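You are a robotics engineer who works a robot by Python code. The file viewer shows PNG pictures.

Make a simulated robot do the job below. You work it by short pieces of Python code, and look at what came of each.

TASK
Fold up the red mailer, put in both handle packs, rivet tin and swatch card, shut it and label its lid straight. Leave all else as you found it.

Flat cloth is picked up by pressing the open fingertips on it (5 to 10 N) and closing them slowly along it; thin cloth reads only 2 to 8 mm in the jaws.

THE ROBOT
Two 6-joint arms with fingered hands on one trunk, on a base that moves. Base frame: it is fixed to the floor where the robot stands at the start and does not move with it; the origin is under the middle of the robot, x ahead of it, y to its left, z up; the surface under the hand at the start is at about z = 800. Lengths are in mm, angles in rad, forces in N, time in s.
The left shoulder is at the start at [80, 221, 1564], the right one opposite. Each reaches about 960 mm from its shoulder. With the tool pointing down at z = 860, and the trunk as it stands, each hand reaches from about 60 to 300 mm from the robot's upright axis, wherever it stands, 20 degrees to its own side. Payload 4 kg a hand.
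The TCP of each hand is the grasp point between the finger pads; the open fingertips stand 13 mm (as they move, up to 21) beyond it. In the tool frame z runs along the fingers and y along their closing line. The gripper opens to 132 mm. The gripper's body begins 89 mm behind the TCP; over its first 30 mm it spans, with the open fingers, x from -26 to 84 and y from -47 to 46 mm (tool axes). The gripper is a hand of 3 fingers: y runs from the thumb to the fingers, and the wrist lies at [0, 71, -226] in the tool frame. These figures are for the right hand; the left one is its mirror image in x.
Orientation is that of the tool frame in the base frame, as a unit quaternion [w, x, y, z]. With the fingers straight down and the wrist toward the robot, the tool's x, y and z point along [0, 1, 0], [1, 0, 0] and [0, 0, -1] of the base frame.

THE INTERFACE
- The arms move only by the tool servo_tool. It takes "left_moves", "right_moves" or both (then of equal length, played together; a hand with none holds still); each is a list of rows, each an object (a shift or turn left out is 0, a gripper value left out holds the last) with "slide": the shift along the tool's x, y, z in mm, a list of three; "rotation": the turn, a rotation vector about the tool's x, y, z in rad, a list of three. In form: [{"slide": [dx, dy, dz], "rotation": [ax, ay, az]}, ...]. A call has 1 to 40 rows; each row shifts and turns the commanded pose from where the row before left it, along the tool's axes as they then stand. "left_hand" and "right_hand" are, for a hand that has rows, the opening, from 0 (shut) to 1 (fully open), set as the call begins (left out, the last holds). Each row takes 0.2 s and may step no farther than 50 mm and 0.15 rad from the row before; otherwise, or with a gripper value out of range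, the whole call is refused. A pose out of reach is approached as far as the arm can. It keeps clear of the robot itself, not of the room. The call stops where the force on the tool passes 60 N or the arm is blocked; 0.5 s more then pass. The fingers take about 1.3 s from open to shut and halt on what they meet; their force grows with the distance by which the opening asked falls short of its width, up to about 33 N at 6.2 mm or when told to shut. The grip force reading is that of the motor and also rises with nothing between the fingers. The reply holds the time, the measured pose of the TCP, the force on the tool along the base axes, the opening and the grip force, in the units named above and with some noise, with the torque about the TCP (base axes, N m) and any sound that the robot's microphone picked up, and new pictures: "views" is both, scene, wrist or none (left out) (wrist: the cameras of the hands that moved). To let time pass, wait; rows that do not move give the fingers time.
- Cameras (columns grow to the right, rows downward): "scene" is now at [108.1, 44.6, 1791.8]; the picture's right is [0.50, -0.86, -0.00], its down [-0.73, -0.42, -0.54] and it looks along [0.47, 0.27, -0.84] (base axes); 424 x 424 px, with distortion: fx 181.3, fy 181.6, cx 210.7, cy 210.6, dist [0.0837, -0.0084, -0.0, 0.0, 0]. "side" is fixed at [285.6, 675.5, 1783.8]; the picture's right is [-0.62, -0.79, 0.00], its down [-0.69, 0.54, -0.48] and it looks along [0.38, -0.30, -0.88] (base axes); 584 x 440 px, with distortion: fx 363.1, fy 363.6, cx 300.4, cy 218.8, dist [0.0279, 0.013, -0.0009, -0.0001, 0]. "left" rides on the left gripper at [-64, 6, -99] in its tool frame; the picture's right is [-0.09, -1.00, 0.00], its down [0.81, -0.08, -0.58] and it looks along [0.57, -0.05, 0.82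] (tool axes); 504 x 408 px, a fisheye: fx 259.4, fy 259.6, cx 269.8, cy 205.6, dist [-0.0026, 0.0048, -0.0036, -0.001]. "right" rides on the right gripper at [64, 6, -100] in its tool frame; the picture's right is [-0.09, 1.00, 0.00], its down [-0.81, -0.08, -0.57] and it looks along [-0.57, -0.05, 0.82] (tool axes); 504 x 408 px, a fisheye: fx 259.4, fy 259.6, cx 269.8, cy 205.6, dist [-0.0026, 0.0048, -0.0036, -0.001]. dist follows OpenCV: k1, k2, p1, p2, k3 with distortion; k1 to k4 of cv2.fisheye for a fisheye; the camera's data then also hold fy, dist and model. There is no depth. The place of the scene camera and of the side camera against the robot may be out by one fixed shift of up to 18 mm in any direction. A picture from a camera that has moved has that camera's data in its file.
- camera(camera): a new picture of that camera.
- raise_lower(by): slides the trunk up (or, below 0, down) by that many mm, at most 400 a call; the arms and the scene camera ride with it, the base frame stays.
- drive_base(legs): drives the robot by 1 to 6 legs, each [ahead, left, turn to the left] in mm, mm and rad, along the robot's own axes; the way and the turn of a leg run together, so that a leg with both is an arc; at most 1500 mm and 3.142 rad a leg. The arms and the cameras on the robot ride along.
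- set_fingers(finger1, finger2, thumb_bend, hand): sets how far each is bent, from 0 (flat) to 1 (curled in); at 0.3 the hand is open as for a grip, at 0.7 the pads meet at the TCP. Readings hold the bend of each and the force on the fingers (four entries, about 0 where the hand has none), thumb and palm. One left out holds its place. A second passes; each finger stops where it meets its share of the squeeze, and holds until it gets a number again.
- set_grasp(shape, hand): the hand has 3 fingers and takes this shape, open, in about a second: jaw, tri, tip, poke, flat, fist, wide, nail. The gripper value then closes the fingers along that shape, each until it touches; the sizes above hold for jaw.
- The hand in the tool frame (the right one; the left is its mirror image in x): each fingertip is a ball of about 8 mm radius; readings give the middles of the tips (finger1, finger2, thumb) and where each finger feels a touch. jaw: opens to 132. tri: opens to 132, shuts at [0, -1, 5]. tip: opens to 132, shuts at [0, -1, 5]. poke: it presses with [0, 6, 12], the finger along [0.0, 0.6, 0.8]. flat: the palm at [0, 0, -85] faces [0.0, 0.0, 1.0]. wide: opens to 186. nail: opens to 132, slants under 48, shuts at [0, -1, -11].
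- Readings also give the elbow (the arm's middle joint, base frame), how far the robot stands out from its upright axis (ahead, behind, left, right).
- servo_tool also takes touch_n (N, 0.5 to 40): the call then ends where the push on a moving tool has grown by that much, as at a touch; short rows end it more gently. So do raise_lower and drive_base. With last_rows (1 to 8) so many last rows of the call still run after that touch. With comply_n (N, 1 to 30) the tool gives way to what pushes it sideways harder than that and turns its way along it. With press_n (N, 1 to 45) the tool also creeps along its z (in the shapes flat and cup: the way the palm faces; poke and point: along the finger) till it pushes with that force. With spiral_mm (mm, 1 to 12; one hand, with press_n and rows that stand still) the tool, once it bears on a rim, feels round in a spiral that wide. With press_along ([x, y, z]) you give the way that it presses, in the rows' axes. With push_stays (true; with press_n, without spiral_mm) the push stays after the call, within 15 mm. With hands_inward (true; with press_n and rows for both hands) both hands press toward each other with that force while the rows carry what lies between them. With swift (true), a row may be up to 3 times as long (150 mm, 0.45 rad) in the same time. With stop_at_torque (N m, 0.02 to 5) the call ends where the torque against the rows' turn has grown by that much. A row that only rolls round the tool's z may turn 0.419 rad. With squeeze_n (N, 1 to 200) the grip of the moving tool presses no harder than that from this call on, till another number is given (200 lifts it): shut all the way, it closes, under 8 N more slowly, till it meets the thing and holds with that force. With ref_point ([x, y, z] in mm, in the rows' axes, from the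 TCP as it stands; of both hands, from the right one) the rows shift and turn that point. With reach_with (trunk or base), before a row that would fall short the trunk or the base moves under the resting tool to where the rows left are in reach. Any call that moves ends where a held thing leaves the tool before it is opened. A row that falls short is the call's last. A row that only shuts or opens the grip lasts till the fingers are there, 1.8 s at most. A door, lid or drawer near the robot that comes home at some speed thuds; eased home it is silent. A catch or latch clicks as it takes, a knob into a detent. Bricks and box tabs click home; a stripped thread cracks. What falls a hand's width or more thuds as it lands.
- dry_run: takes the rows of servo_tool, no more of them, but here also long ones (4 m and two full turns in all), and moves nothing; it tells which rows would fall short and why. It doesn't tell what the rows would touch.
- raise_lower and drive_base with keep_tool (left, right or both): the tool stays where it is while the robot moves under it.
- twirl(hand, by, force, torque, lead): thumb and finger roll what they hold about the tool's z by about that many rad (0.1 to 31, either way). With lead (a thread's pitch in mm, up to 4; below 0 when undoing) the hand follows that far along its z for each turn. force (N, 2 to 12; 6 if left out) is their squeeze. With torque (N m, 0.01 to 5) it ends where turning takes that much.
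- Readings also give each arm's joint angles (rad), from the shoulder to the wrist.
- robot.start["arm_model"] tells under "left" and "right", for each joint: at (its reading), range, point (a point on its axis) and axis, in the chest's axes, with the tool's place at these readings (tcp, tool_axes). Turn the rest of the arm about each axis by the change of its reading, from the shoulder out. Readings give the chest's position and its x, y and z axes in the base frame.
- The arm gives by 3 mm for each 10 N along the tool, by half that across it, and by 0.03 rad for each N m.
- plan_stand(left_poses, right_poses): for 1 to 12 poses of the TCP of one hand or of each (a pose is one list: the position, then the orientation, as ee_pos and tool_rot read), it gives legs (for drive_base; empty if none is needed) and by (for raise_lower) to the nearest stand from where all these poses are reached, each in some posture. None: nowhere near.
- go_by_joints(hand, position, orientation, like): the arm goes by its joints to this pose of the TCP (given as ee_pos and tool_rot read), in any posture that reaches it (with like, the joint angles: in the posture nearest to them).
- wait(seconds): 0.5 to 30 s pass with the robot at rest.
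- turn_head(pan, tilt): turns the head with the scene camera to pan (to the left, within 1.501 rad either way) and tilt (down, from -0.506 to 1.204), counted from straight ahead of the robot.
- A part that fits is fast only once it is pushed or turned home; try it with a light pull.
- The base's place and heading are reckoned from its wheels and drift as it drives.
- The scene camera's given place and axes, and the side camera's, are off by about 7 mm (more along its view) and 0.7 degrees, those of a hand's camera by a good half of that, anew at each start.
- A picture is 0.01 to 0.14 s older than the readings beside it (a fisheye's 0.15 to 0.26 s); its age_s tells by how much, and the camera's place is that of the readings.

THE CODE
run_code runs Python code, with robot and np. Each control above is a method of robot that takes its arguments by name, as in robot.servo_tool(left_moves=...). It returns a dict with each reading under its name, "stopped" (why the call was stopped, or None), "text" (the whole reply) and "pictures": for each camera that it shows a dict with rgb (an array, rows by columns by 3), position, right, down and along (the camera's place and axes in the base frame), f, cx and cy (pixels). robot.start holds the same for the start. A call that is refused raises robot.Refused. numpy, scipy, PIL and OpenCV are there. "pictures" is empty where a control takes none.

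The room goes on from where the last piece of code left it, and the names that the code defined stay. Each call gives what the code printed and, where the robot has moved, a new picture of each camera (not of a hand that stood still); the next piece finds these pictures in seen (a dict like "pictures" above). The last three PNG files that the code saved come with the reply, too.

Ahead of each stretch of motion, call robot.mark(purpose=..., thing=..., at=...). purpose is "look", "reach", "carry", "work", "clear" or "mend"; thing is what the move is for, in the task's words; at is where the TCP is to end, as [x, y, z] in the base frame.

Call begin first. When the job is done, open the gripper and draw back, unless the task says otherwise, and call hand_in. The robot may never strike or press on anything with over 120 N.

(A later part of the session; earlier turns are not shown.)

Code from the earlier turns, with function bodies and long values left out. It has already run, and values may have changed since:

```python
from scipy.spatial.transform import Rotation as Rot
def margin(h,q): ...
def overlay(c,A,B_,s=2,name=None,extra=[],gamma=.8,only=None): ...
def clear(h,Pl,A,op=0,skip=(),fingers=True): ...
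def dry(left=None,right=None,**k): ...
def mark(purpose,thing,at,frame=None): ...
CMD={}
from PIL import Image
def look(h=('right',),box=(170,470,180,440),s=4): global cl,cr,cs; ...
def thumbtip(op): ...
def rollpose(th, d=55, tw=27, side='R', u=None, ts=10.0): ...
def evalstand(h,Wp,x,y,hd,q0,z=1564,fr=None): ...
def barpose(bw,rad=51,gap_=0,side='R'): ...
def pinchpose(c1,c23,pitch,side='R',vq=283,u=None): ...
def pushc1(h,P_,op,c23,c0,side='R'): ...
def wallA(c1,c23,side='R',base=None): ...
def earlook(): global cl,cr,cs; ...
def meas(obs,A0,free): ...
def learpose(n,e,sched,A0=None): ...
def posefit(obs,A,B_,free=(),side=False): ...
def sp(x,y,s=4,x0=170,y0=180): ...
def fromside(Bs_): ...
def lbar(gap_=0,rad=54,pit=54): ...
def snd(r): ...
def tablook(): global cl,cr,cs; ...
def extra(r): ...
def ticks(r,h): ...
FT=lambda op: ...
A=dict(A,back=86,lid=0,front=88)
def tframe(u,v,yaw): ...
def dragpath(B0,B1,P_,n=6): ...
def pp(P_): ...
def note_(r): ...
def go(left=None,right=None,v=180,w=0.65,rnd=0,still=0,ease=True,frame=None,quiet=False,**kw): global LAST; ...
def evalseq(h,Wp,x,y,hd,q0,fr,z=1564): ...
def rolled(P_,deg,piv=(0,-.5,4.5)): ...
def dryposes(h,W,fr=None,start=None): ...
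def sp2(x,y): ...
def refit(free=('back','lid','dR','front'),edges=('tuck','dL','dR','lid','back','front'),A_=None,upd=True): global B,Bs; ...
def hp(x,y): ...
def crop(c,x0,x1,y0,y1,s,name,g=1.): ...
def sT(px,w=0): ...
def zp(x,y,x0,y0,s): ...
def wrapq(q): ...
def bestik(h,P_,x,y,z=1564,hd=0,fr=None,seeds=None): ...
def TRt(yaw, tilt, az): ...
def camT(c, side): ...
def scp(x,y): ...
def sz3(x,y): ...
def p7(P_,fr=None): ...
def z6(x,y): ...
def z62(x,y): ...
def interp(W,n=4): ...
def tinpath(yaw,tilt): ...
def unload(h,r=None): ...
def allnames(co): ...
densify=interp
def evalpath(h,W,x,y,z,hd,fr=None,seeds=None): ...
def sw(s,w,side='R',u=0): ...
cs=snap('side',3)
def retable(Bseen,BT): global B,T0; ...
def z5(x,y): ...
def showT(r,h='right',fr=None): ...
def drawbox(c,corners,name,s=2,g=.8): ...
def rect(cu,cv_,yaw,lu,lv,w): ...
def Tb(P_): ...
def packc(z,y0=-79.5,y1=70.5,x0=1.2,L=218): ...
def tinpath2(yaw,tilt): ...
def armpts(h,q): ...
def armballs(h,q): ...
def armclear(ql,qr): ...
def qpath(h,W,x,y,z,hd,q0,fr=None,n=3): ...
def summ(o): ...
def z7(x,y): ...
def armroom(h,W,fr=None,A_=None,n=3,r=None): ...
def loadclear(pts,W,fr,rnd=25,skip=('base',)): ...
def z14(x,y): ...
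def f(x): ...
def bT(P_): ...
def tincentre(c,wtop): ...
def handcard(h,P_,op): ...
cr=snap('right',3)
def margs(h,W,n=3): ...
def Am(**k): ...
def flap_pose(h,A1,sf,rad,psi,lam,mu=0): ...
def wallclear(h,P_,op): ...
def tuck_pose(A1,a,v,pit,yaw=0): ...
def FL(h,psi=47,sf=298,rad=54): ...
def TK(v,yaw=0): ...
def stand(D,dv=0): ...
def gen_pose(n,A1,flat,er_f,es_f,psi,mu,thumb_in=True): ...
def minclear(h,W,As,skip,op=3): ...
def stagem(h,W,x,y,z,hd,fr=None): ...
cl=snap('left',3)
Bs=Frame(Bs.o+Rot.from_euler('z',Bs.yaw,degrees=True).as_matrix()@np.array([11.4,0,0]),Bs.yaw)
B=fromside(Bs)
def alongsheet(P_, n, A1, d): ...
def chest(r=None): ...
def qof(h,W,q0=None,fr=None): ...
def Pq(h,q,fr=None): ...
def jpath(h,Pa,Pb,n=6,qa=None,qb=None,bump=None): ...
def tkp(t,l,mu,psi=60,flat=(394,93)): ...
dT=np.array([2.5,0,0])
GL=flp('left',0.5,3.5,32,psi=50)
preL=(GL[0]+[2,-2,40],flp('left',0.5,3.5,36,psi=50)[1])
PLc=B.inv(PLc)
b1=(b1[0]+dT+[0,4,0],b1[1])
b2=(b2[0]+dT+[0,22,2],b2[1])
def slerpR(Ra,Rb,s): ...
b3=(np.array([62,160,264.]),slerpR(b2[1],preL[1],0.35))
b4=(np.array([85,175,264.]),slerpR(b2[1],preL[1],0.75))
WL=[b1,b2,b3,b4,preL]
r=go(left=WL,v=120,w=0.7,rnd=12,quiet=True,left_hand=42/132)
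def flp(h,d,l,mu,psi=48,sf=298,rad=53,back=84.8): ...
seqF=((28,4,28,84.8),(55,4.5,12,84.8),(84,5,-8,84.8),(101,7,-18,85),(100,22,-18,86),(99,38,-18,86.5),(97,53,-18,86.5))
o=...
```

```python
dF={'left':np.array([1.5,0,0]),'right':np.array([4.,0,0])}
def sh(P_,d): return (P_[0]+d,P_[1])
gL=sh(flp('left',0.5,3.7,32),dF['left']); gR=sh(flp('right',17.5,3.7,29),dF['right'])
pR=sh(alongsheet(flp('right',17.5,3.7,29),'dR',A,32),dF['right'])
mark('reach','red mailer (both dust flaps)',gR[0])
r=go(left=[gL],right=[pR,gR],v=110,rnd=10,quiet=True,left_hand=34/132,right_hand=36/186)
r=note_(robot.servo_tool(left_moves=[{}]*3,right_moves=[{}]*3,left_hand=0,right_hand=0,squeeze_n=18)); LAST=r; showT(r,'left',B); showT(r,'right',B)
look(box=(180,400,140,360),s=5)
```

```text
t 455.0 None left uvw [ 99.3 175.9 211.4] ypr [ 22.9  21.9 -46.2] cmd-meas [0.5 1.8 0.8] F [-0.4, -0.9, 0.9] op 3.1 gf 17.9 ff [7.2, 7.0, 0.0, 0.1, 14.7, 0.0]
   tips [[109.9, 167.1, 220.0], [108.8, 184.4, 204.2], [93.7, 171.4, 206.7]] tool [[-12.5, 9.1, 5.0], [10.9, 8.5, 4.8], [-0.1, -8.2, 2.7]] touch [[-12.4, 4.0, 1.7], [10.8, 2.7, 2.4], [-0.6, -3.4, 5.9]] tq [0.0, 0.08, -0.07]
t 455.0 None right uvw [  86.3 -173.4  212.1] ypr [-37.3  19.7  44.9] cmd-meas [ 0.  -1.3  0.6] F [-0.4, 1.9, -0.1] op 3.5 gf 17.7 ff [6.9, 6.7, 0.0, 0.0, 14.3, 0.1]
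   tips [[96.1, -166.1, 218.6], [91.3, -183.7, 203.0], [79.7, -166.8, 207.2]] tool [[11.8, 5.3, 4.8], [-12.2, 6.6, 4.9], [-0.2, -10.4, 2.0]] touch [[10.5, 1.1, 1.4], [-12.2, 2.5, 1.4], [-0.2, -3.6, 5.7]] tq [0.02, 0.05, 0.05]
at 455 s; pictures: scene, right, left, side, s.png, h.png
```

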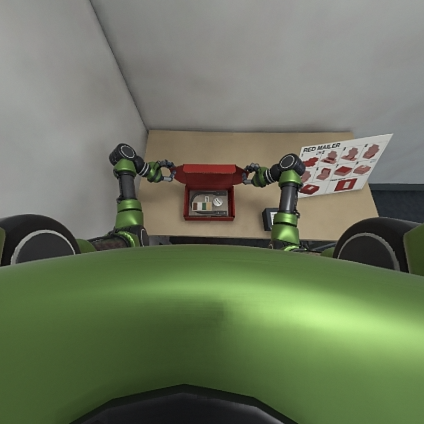

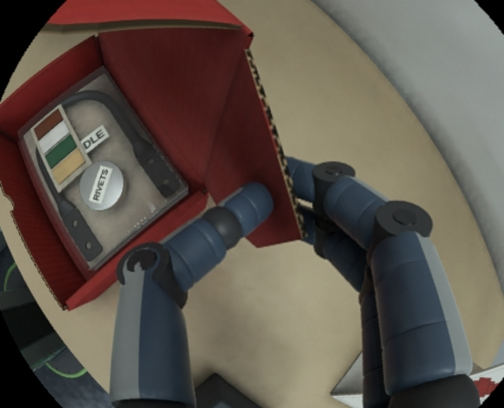

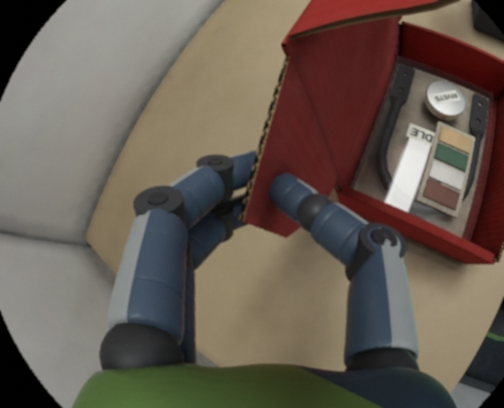

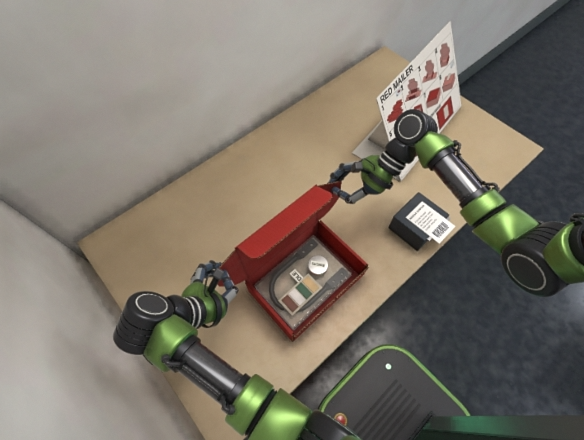

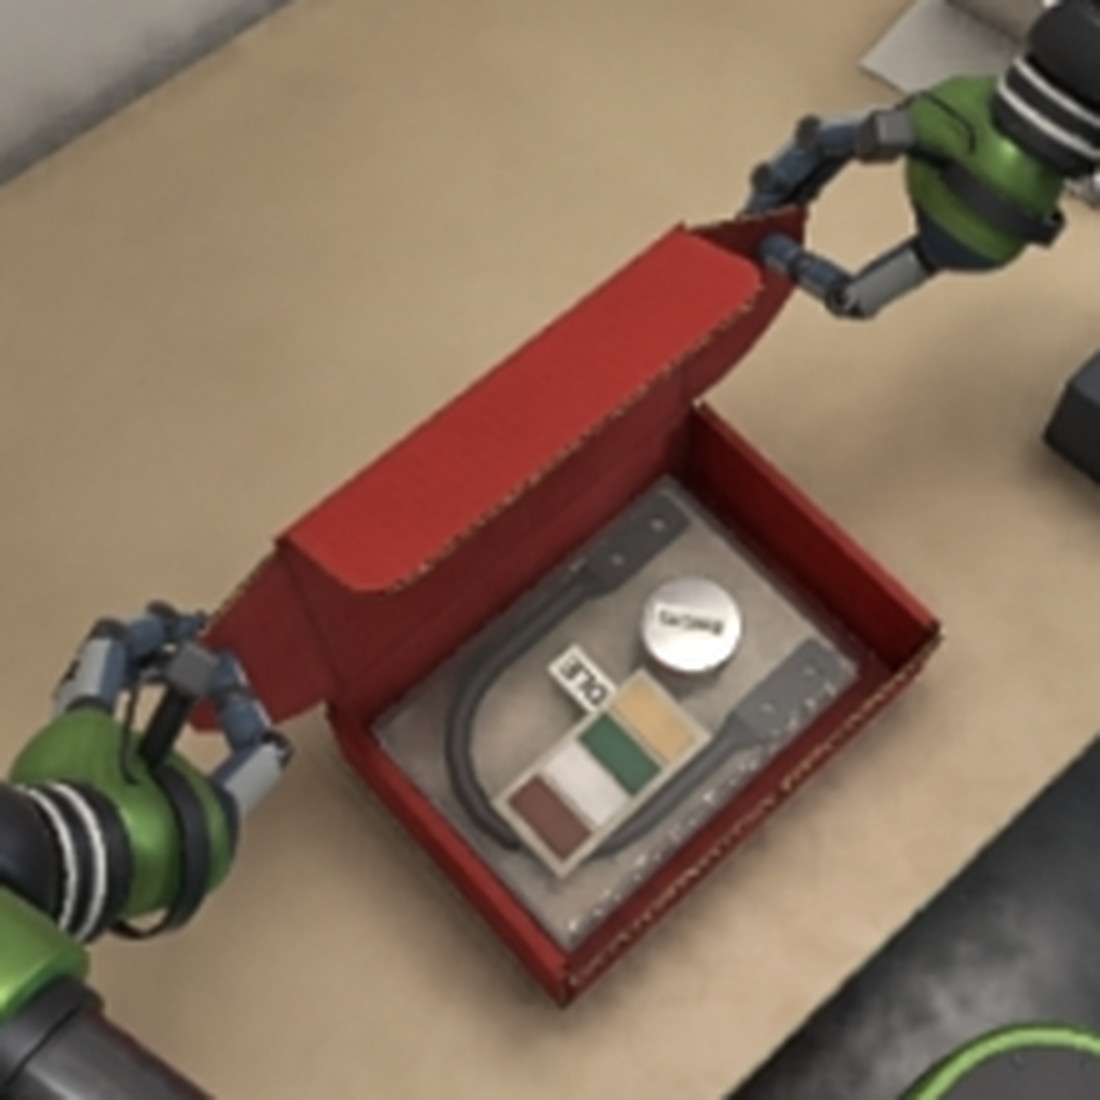

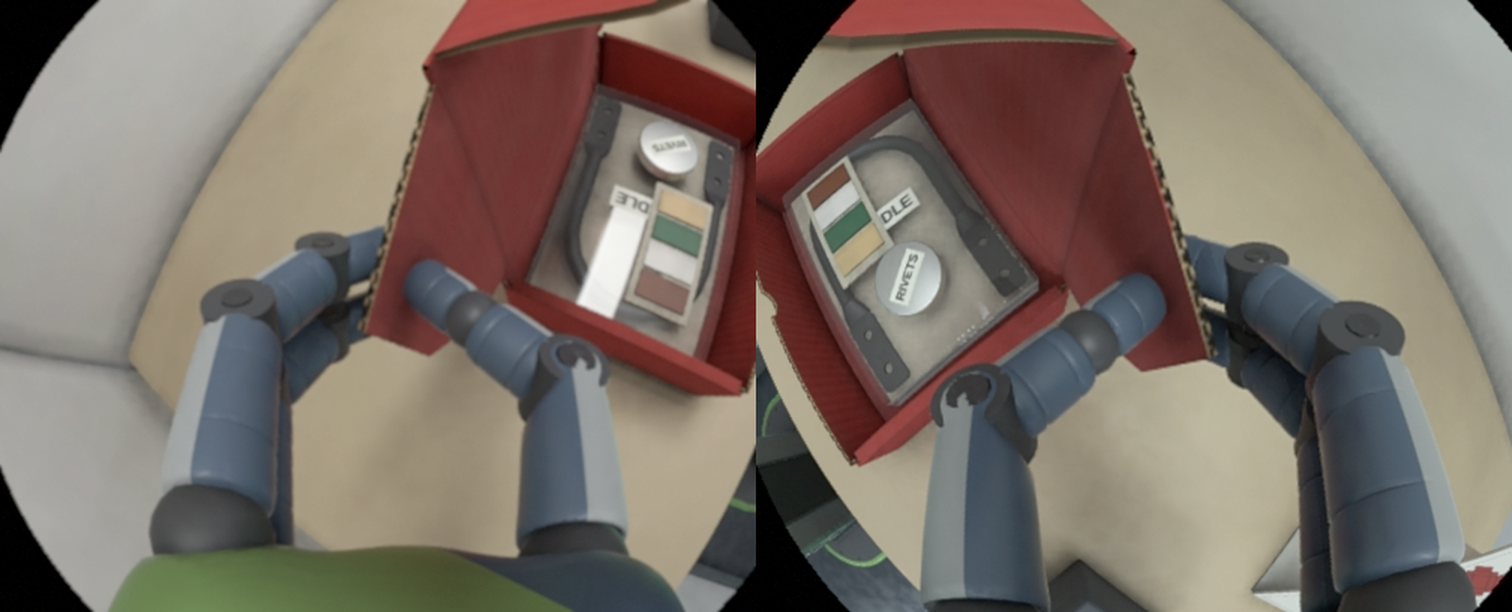

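```python
def FW(h,seq): return [sh(flp(h,d,l,m,back=b),dF[h]) for d,l,m,b in seq]
mark('work','red mailer (both dust flaps)',FW('right',seqF)[3][0])
s1=((15,3.8,31,84.8),(30,4,28,84.8)); s1r=((24,3.8,29,84.8),(30,4,28,84.8))
r=go(left=FW('left',s1),right=FW('right',s1r),v=60,w=0.5,quiet=True,ease=False); print(r['left_ft_force'],r['right_ft_force'])
s2=((43,4.3,20,84.8),)+seqF[1:2]+((70,4.8,2,84.8),)+seqF[2:4]
r=go(left=FW('left',s2),right=FW('right',s2),v=70,w=0.5,quiet=True); showT(r,'left',B); showT(r,'right',B)
look(box=(180,400,140,360),s=5)
A1=Am(dL=100,dR=100,lid=7,back=85)
Image.fromarray(np.hstack([np.array(Image.open((overlay(c,A1,B,2,'t.png'),'t.png')[1])) for c in (cl,cr)])).save('a.png')
```

```text
[-0.4, 2.9, 0.6] [-0.3, -2.6, -0.3]
t 459.4 None left uvw [ 36.9 116.  210.3] ypr [ 88.4 -13.2 -45.5] cmd-meas [ 2.1 -2.8 -0.1] F [0.4, 2.6, 3.9] op 2.0 gf 17.8 ff [9.3, 9.7, 0.0, 0.1, 16.2, 0.0]
   tips [[47.6, 122.5, 215.4], [30.5, 119.6, 198.5], [40.2, 106.6, 209.5]] tool [[-12.0, 5.4, 3.0], [12.2, 6.0, 2.9], [-0.4, -8.9, 4.6]] touch [[-11.0, 1.0, 5.1], [12.1, 0.8, 4.5], [0.2, -3.1, 1.5]] tq [0.08, 0.05, 0.07]
t 459.4 None right uvw [  41.7 -115.6  211.2] ypr [-88.4 -13.3  45.4] cmd-meas [-0.2  2.4 -1. ] F [-0.9, -3.8, 1.6] op 3.0 gf 18.2 ff [9.6, 8.5, 0.1, 0.1, 15.2, 0.0]
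   tips [[52.8, -120.8, 215.9], [35.8, -118.1, 200.1], [43.7, -104.3, 210.7]] tool [[11.8, 4.3, 3.7], [-11.5, 4.8, 3.0], [-0.6, -10.8, 3.8]] touch [[11.3, -1.0, 4.9], [-12.1, -0.8, 5.5], [0.4, -4.7, 1.9]] tq [-0.04, 0.0, -0.07]
at 459 s; pictures: scene, right, left, side, s.png, h.png, t.png
```

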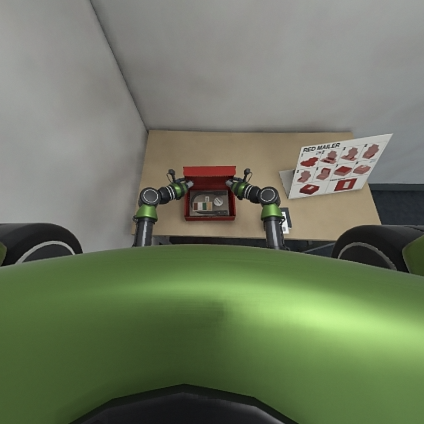

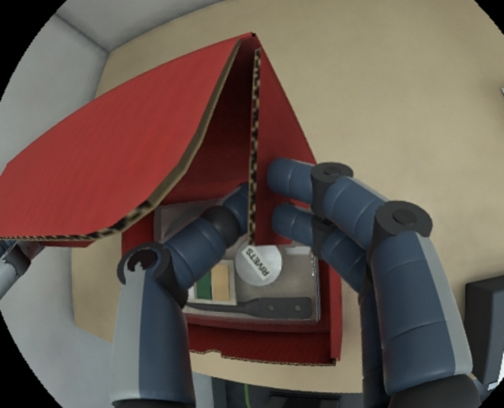

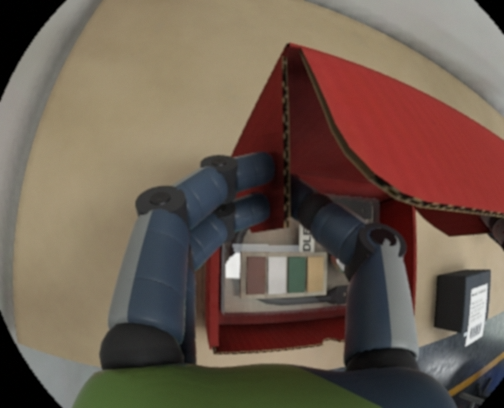

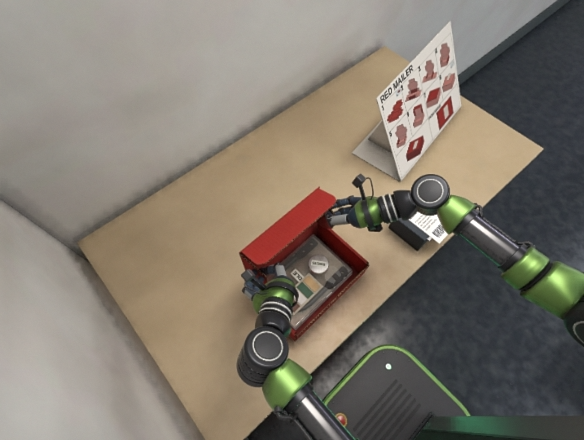

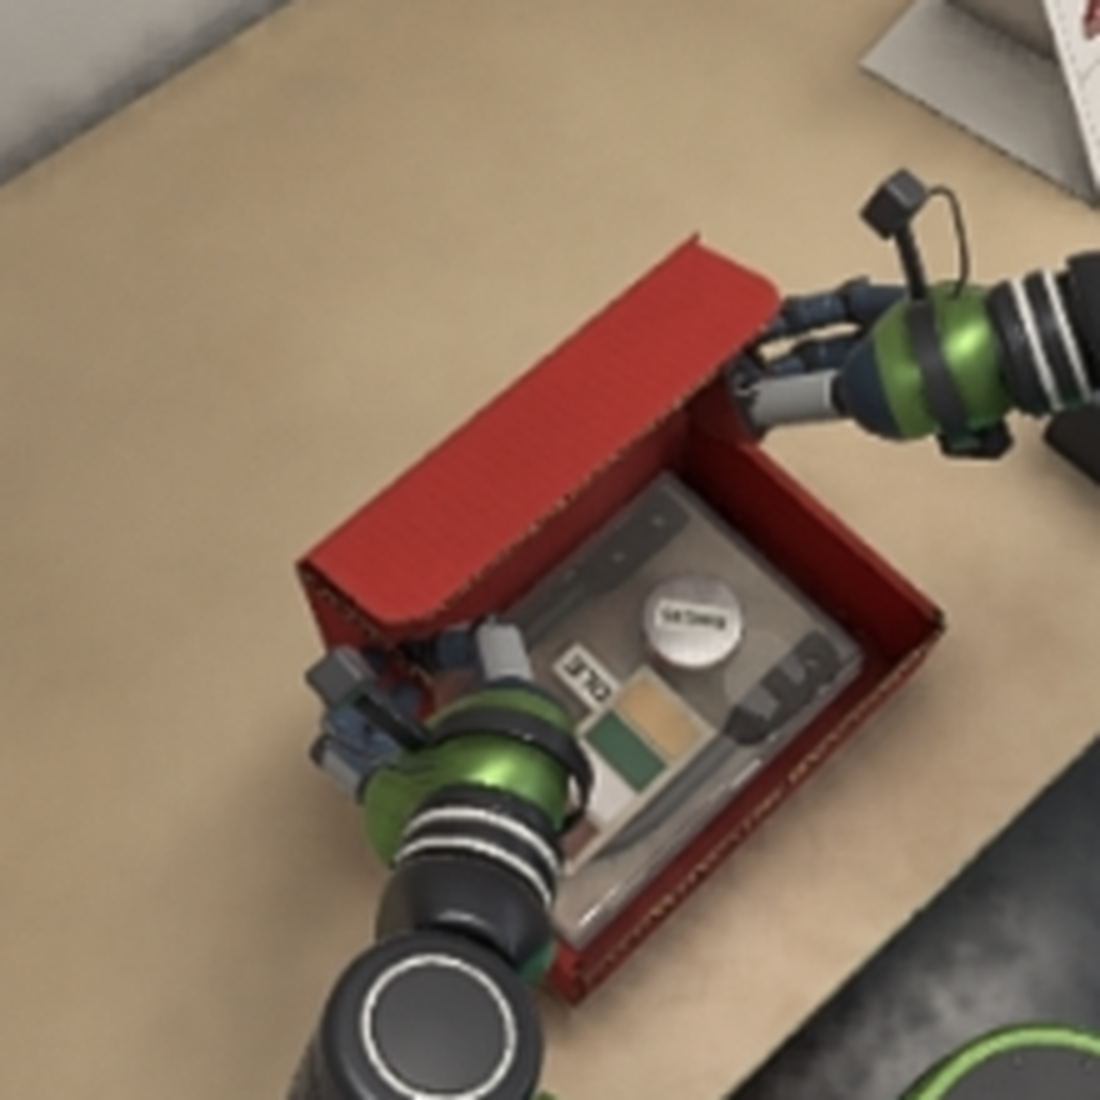

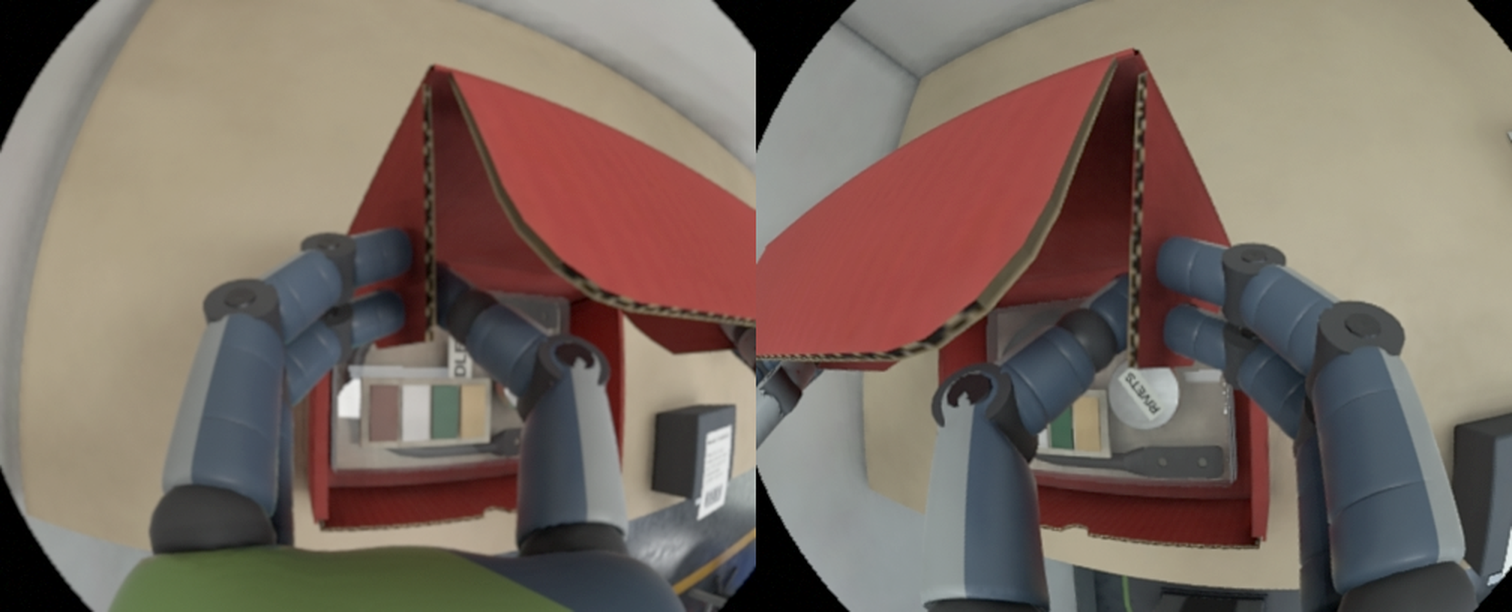

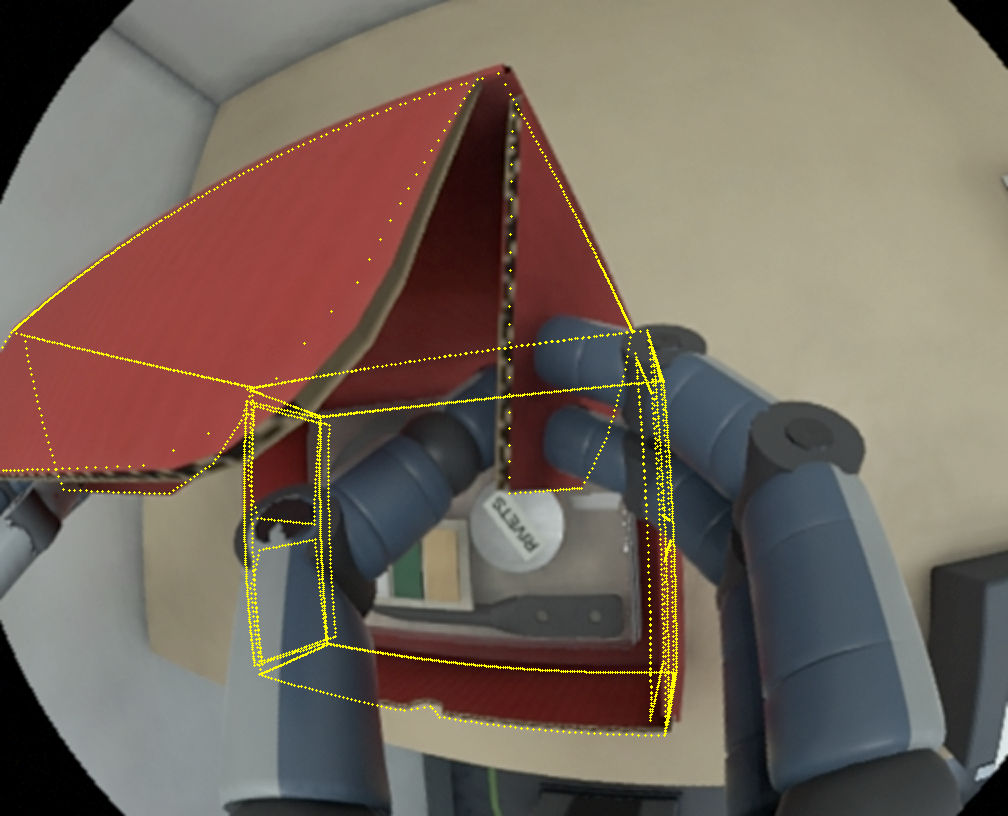

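```python
dF={'left':np.array([2.5,0,0.5]),'right':np.array([3.,0,0.5])}
s3=((101,15,-18,85.5),(100.5,23,-18,86),(100,31,-18,86.3),(100,39,-18,86.5))
mark('work','red mailer (lid)',FW('right',seqF)[-1][0])
r=go(left=FW('left',s3),right=FW('right',s3),v=70,w=0.5,quiet=True); showT(r,'left',B); showT(r,'right',B)
look(box=(180,400,140,360),s=5)
A1=Am(dL=100,dR=100,lid=39,back=86.5)
Image.fromarray(np.hstack([np.array(Image.open((overlay(c,A1,B,2,'/tmp/t.png'),'/tmp/t.png')[1])) for c in (cl,cr)])).save('a.png')
```

```text
t 461.6 None left uvw [-25.2 114.2 157.7] ypr [ 80.5  -9.6 -79.6] cmd-meas [ 2.1 -0.1 -1.1] F [-2.7, 2.8, 3.7] op 1.5 gf 17.9 ff [9.0, 10.4, 0.1, 0.0, 17.0, 0.0]
   tips [[-18.9, 120.5, 168.0], [-22.6, 117.9, 144.4], [-22.1, 104.8, 158.8]] tool [[-12.0, 5.4, 3.0], [11.9, 6.2, 4.1], [-0.4, -8.9, 4.6]] touch [[-10.9, 0.6, 5.6], [12.3, 1.0, 5.1], [0.0, -2.7, 2.0]] tq [0.02, 0.07, 0.09]
t 461.6 None right uvw [ -22.7 -114.4  157.6] ypr [-80.7  -9.9  79.3] cmd-meas [ 0.1  0.2 -1. ] F [-0.5, -2.0, -0.1] op 2.4 gf 17.8 ff [10.5, 9.0, 0.0, 0.1, 16.5, 0.0]
   tips [[-15.7, -120.0, 167.3], [-20.0, -115.9, 145.2], [-20.8, -103.1, 158.2]] tool [[11.6, 4.9, 3.9], [-11.3, 4.1, 4.5], [-0.6, -10.8, 3.8]] touch [[12.0, -0.3, 6.5], [-11.4, -1.3, 4.9], [0.1, -4.8, 1.0]] tq [0.02, 0.03, -0.09]
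at 462 s; pictures: scene, right, left, side, s.png, h.png, t.png
```

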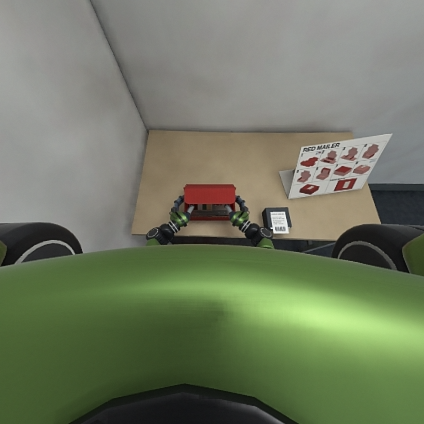

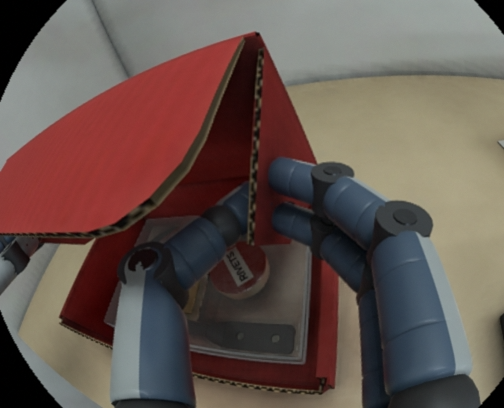

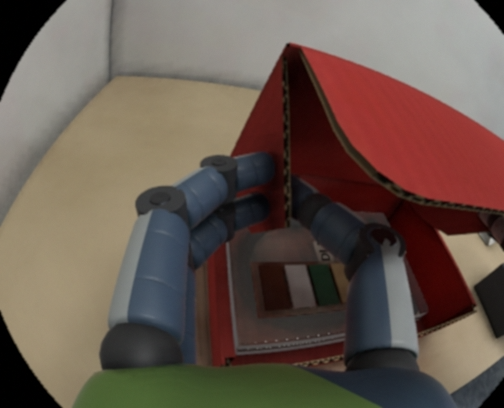

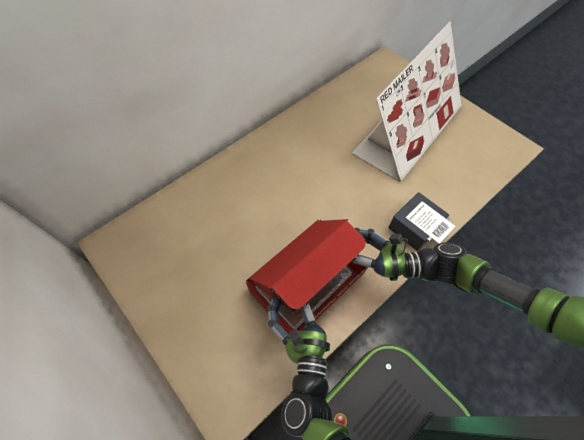

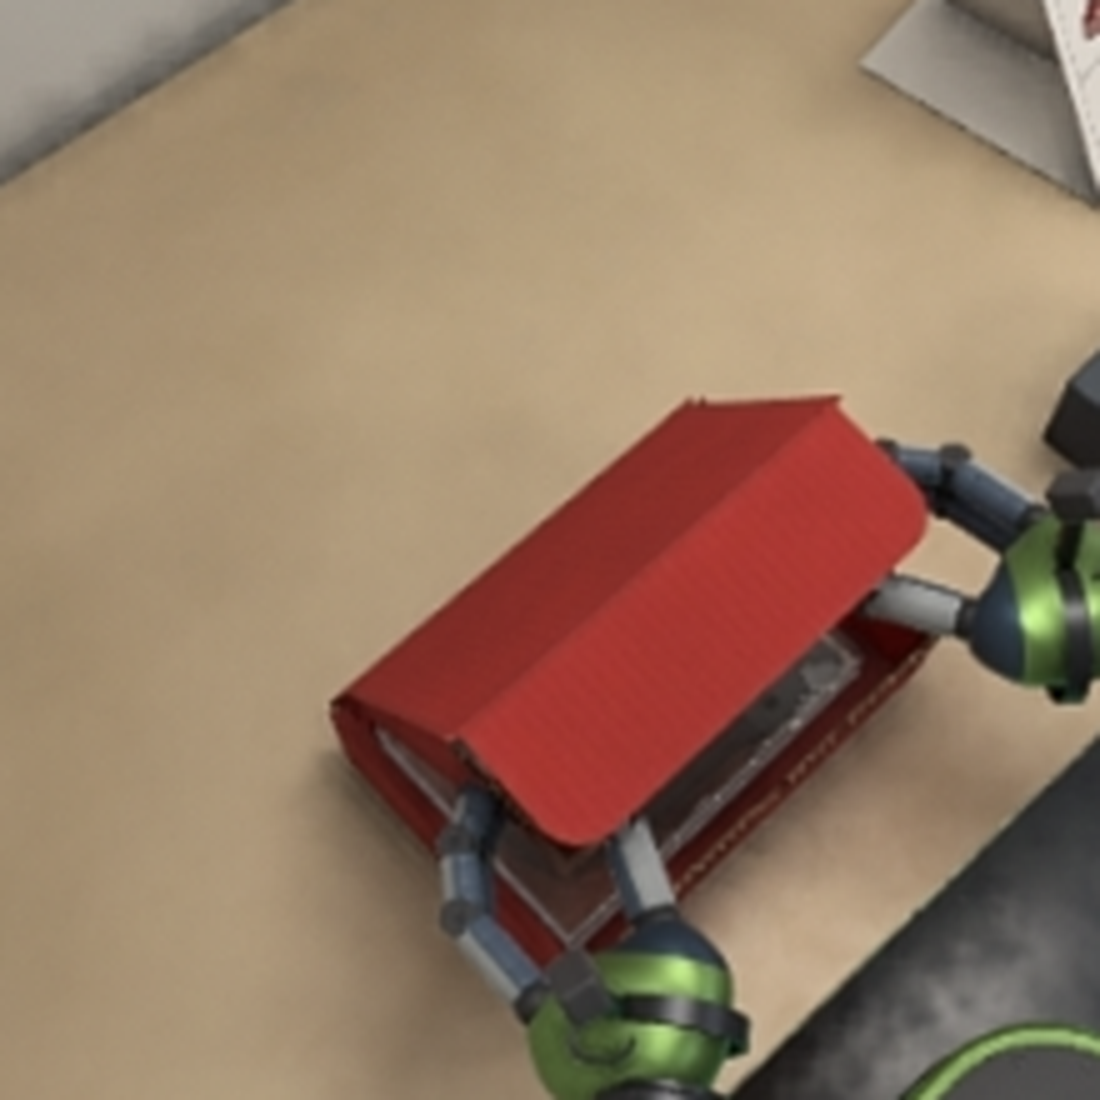

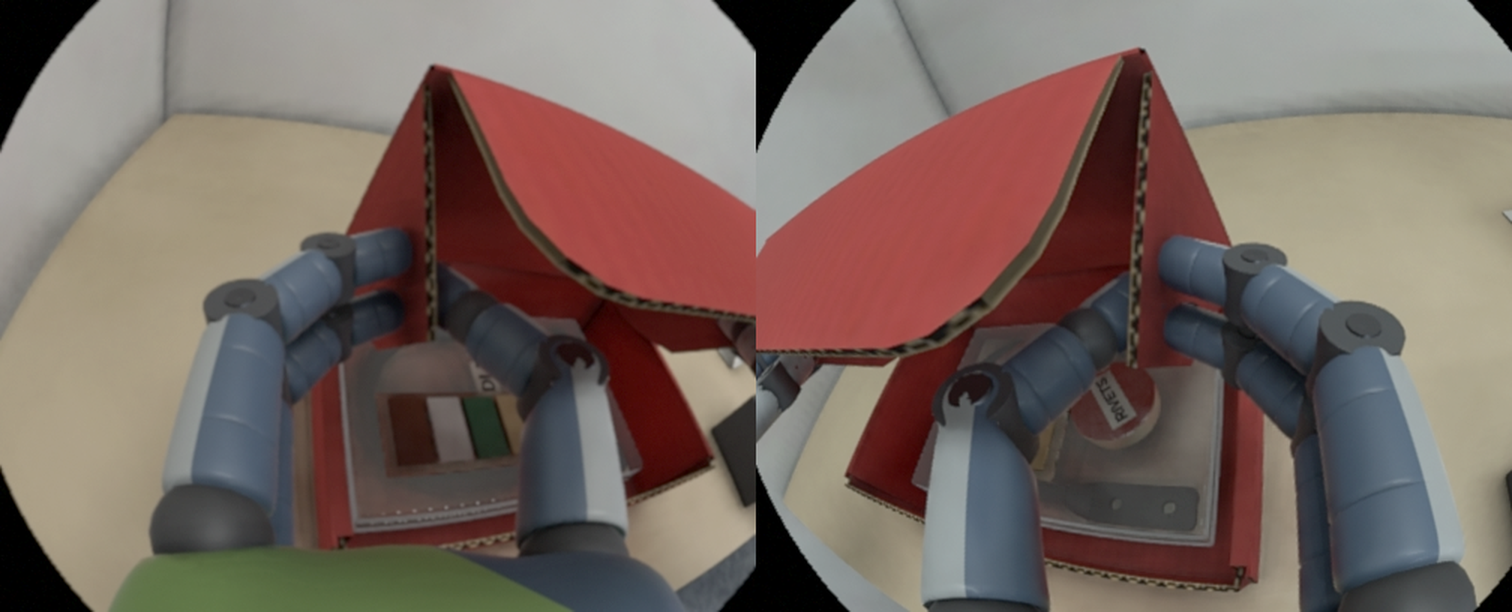

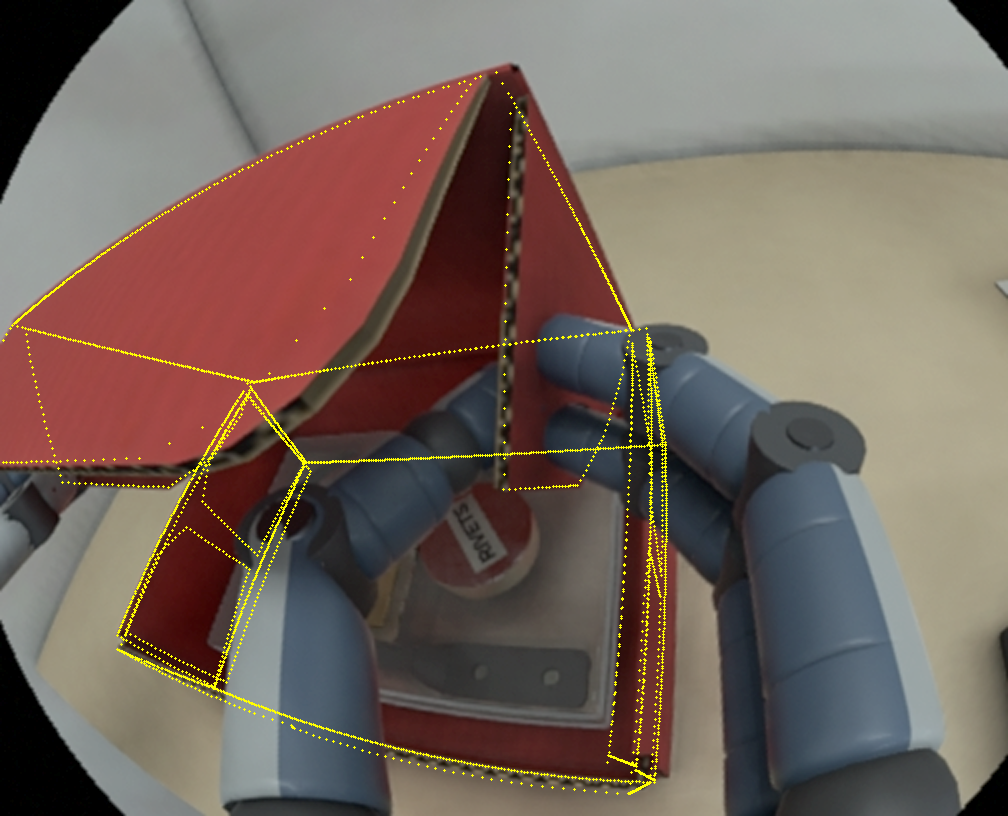

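```python
s4=((99,46,-18,86.5),(96,51,-17,86.5),(93,55,-15,86.5))
WL=FW('left',s4); WR=FW('right',s4)
for h,W in (('left',WL),('right',WR)): print(clear(h,W[-1],Am(dL=93,dR=93,lid=55,back=86.5),3,skip=('dL','dR'))[:2], clear(h,W[-1],Am(dL=93,dR=93,lid=55,back=86.5),30,skip=('dL','dR'))[:2])
d=dry(left=WL,right=WR); assert 'every row' in d,d
r=go(left=WL,right=WR,v=60,w=0.5,quiet=True); showT(r,'left',B); showT(r,'right',B)
look(box=(200,420,160,380),s=5)
A.update(dL=93,dR=93,lid=55,back=86.5)
overlay(cs,A,Bs,3,'/tmp/b.png'); Image.open('/tmp/b.png').crop((660,540,1200,1080)).resize((1080,1080),Image.LANCZOS).save('b.png')
```

```text
[(17, 'f1d', 'outL'), (17, 'f1d', 'strL')] [(20, 'f1d', 'outL'), (20, 'f1d', 'strL')]
[(17, 'f2d', 'outR'), (17, 'f2d', 'strR')] [(20, 'f2d', 'outR'), (20, 'f2d', 'strR')]
t 463.2 None left uvw [-39.5 119.9 119.4] ypr [ 77.2  -1.2 -94.1] cmd-meas [0.4 0.8 0.7] F [-0.2, 1.7, 2.6] op 0.9 gf 17.9 ff [8.6, 9.5, 0.0, 0.1, 16.1, 0.0]
   tips [[-35.7, 126.7, 132.0], [-33.4, 125.8, 108.4], [-38.0, 111.0, 120.3]] tool [[-12.5, 7.2, 3.1], [11.2, 7.3, 3.9], [-0.4, -8.4, 3.5]] touch [[-11.0, 1.2, 4.8], [12.2, 2.1, 5.7], [-0.2, -1.7, 2.0]] tq [0.01, 0.05, 0.07]
t 463.2 None right uvw [ -37.6 -121.6  120. ] ypr [-77.1  -1.6  94. ] cmd-meas [-1.1  0.8  0.1] F [0.1, -3.2, 0.4] op 2.4 gf 17.7 ff [9.8, 9.1, 0.1, 0.1, 16.3, 0.1]
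   tips [[-33.4, -126.0, 131.7], [-31.4, -124.9, 108.7], [-36.8, -111.5, 120.7]] tool [[11.6, 4.9, 3.9], [-11.6, 5.0, 4.5], [0.2, -9.7, 3.0]] touch [[11.9, 0.6, 4.7], [-10.4, 0.4, 5.4], [-0.3, -4.8, 1.5]] tq [0.0, 0.02, -0.06]
at 463 s; pictures: scene, right, left, side, h.png, b.png, b.png
```

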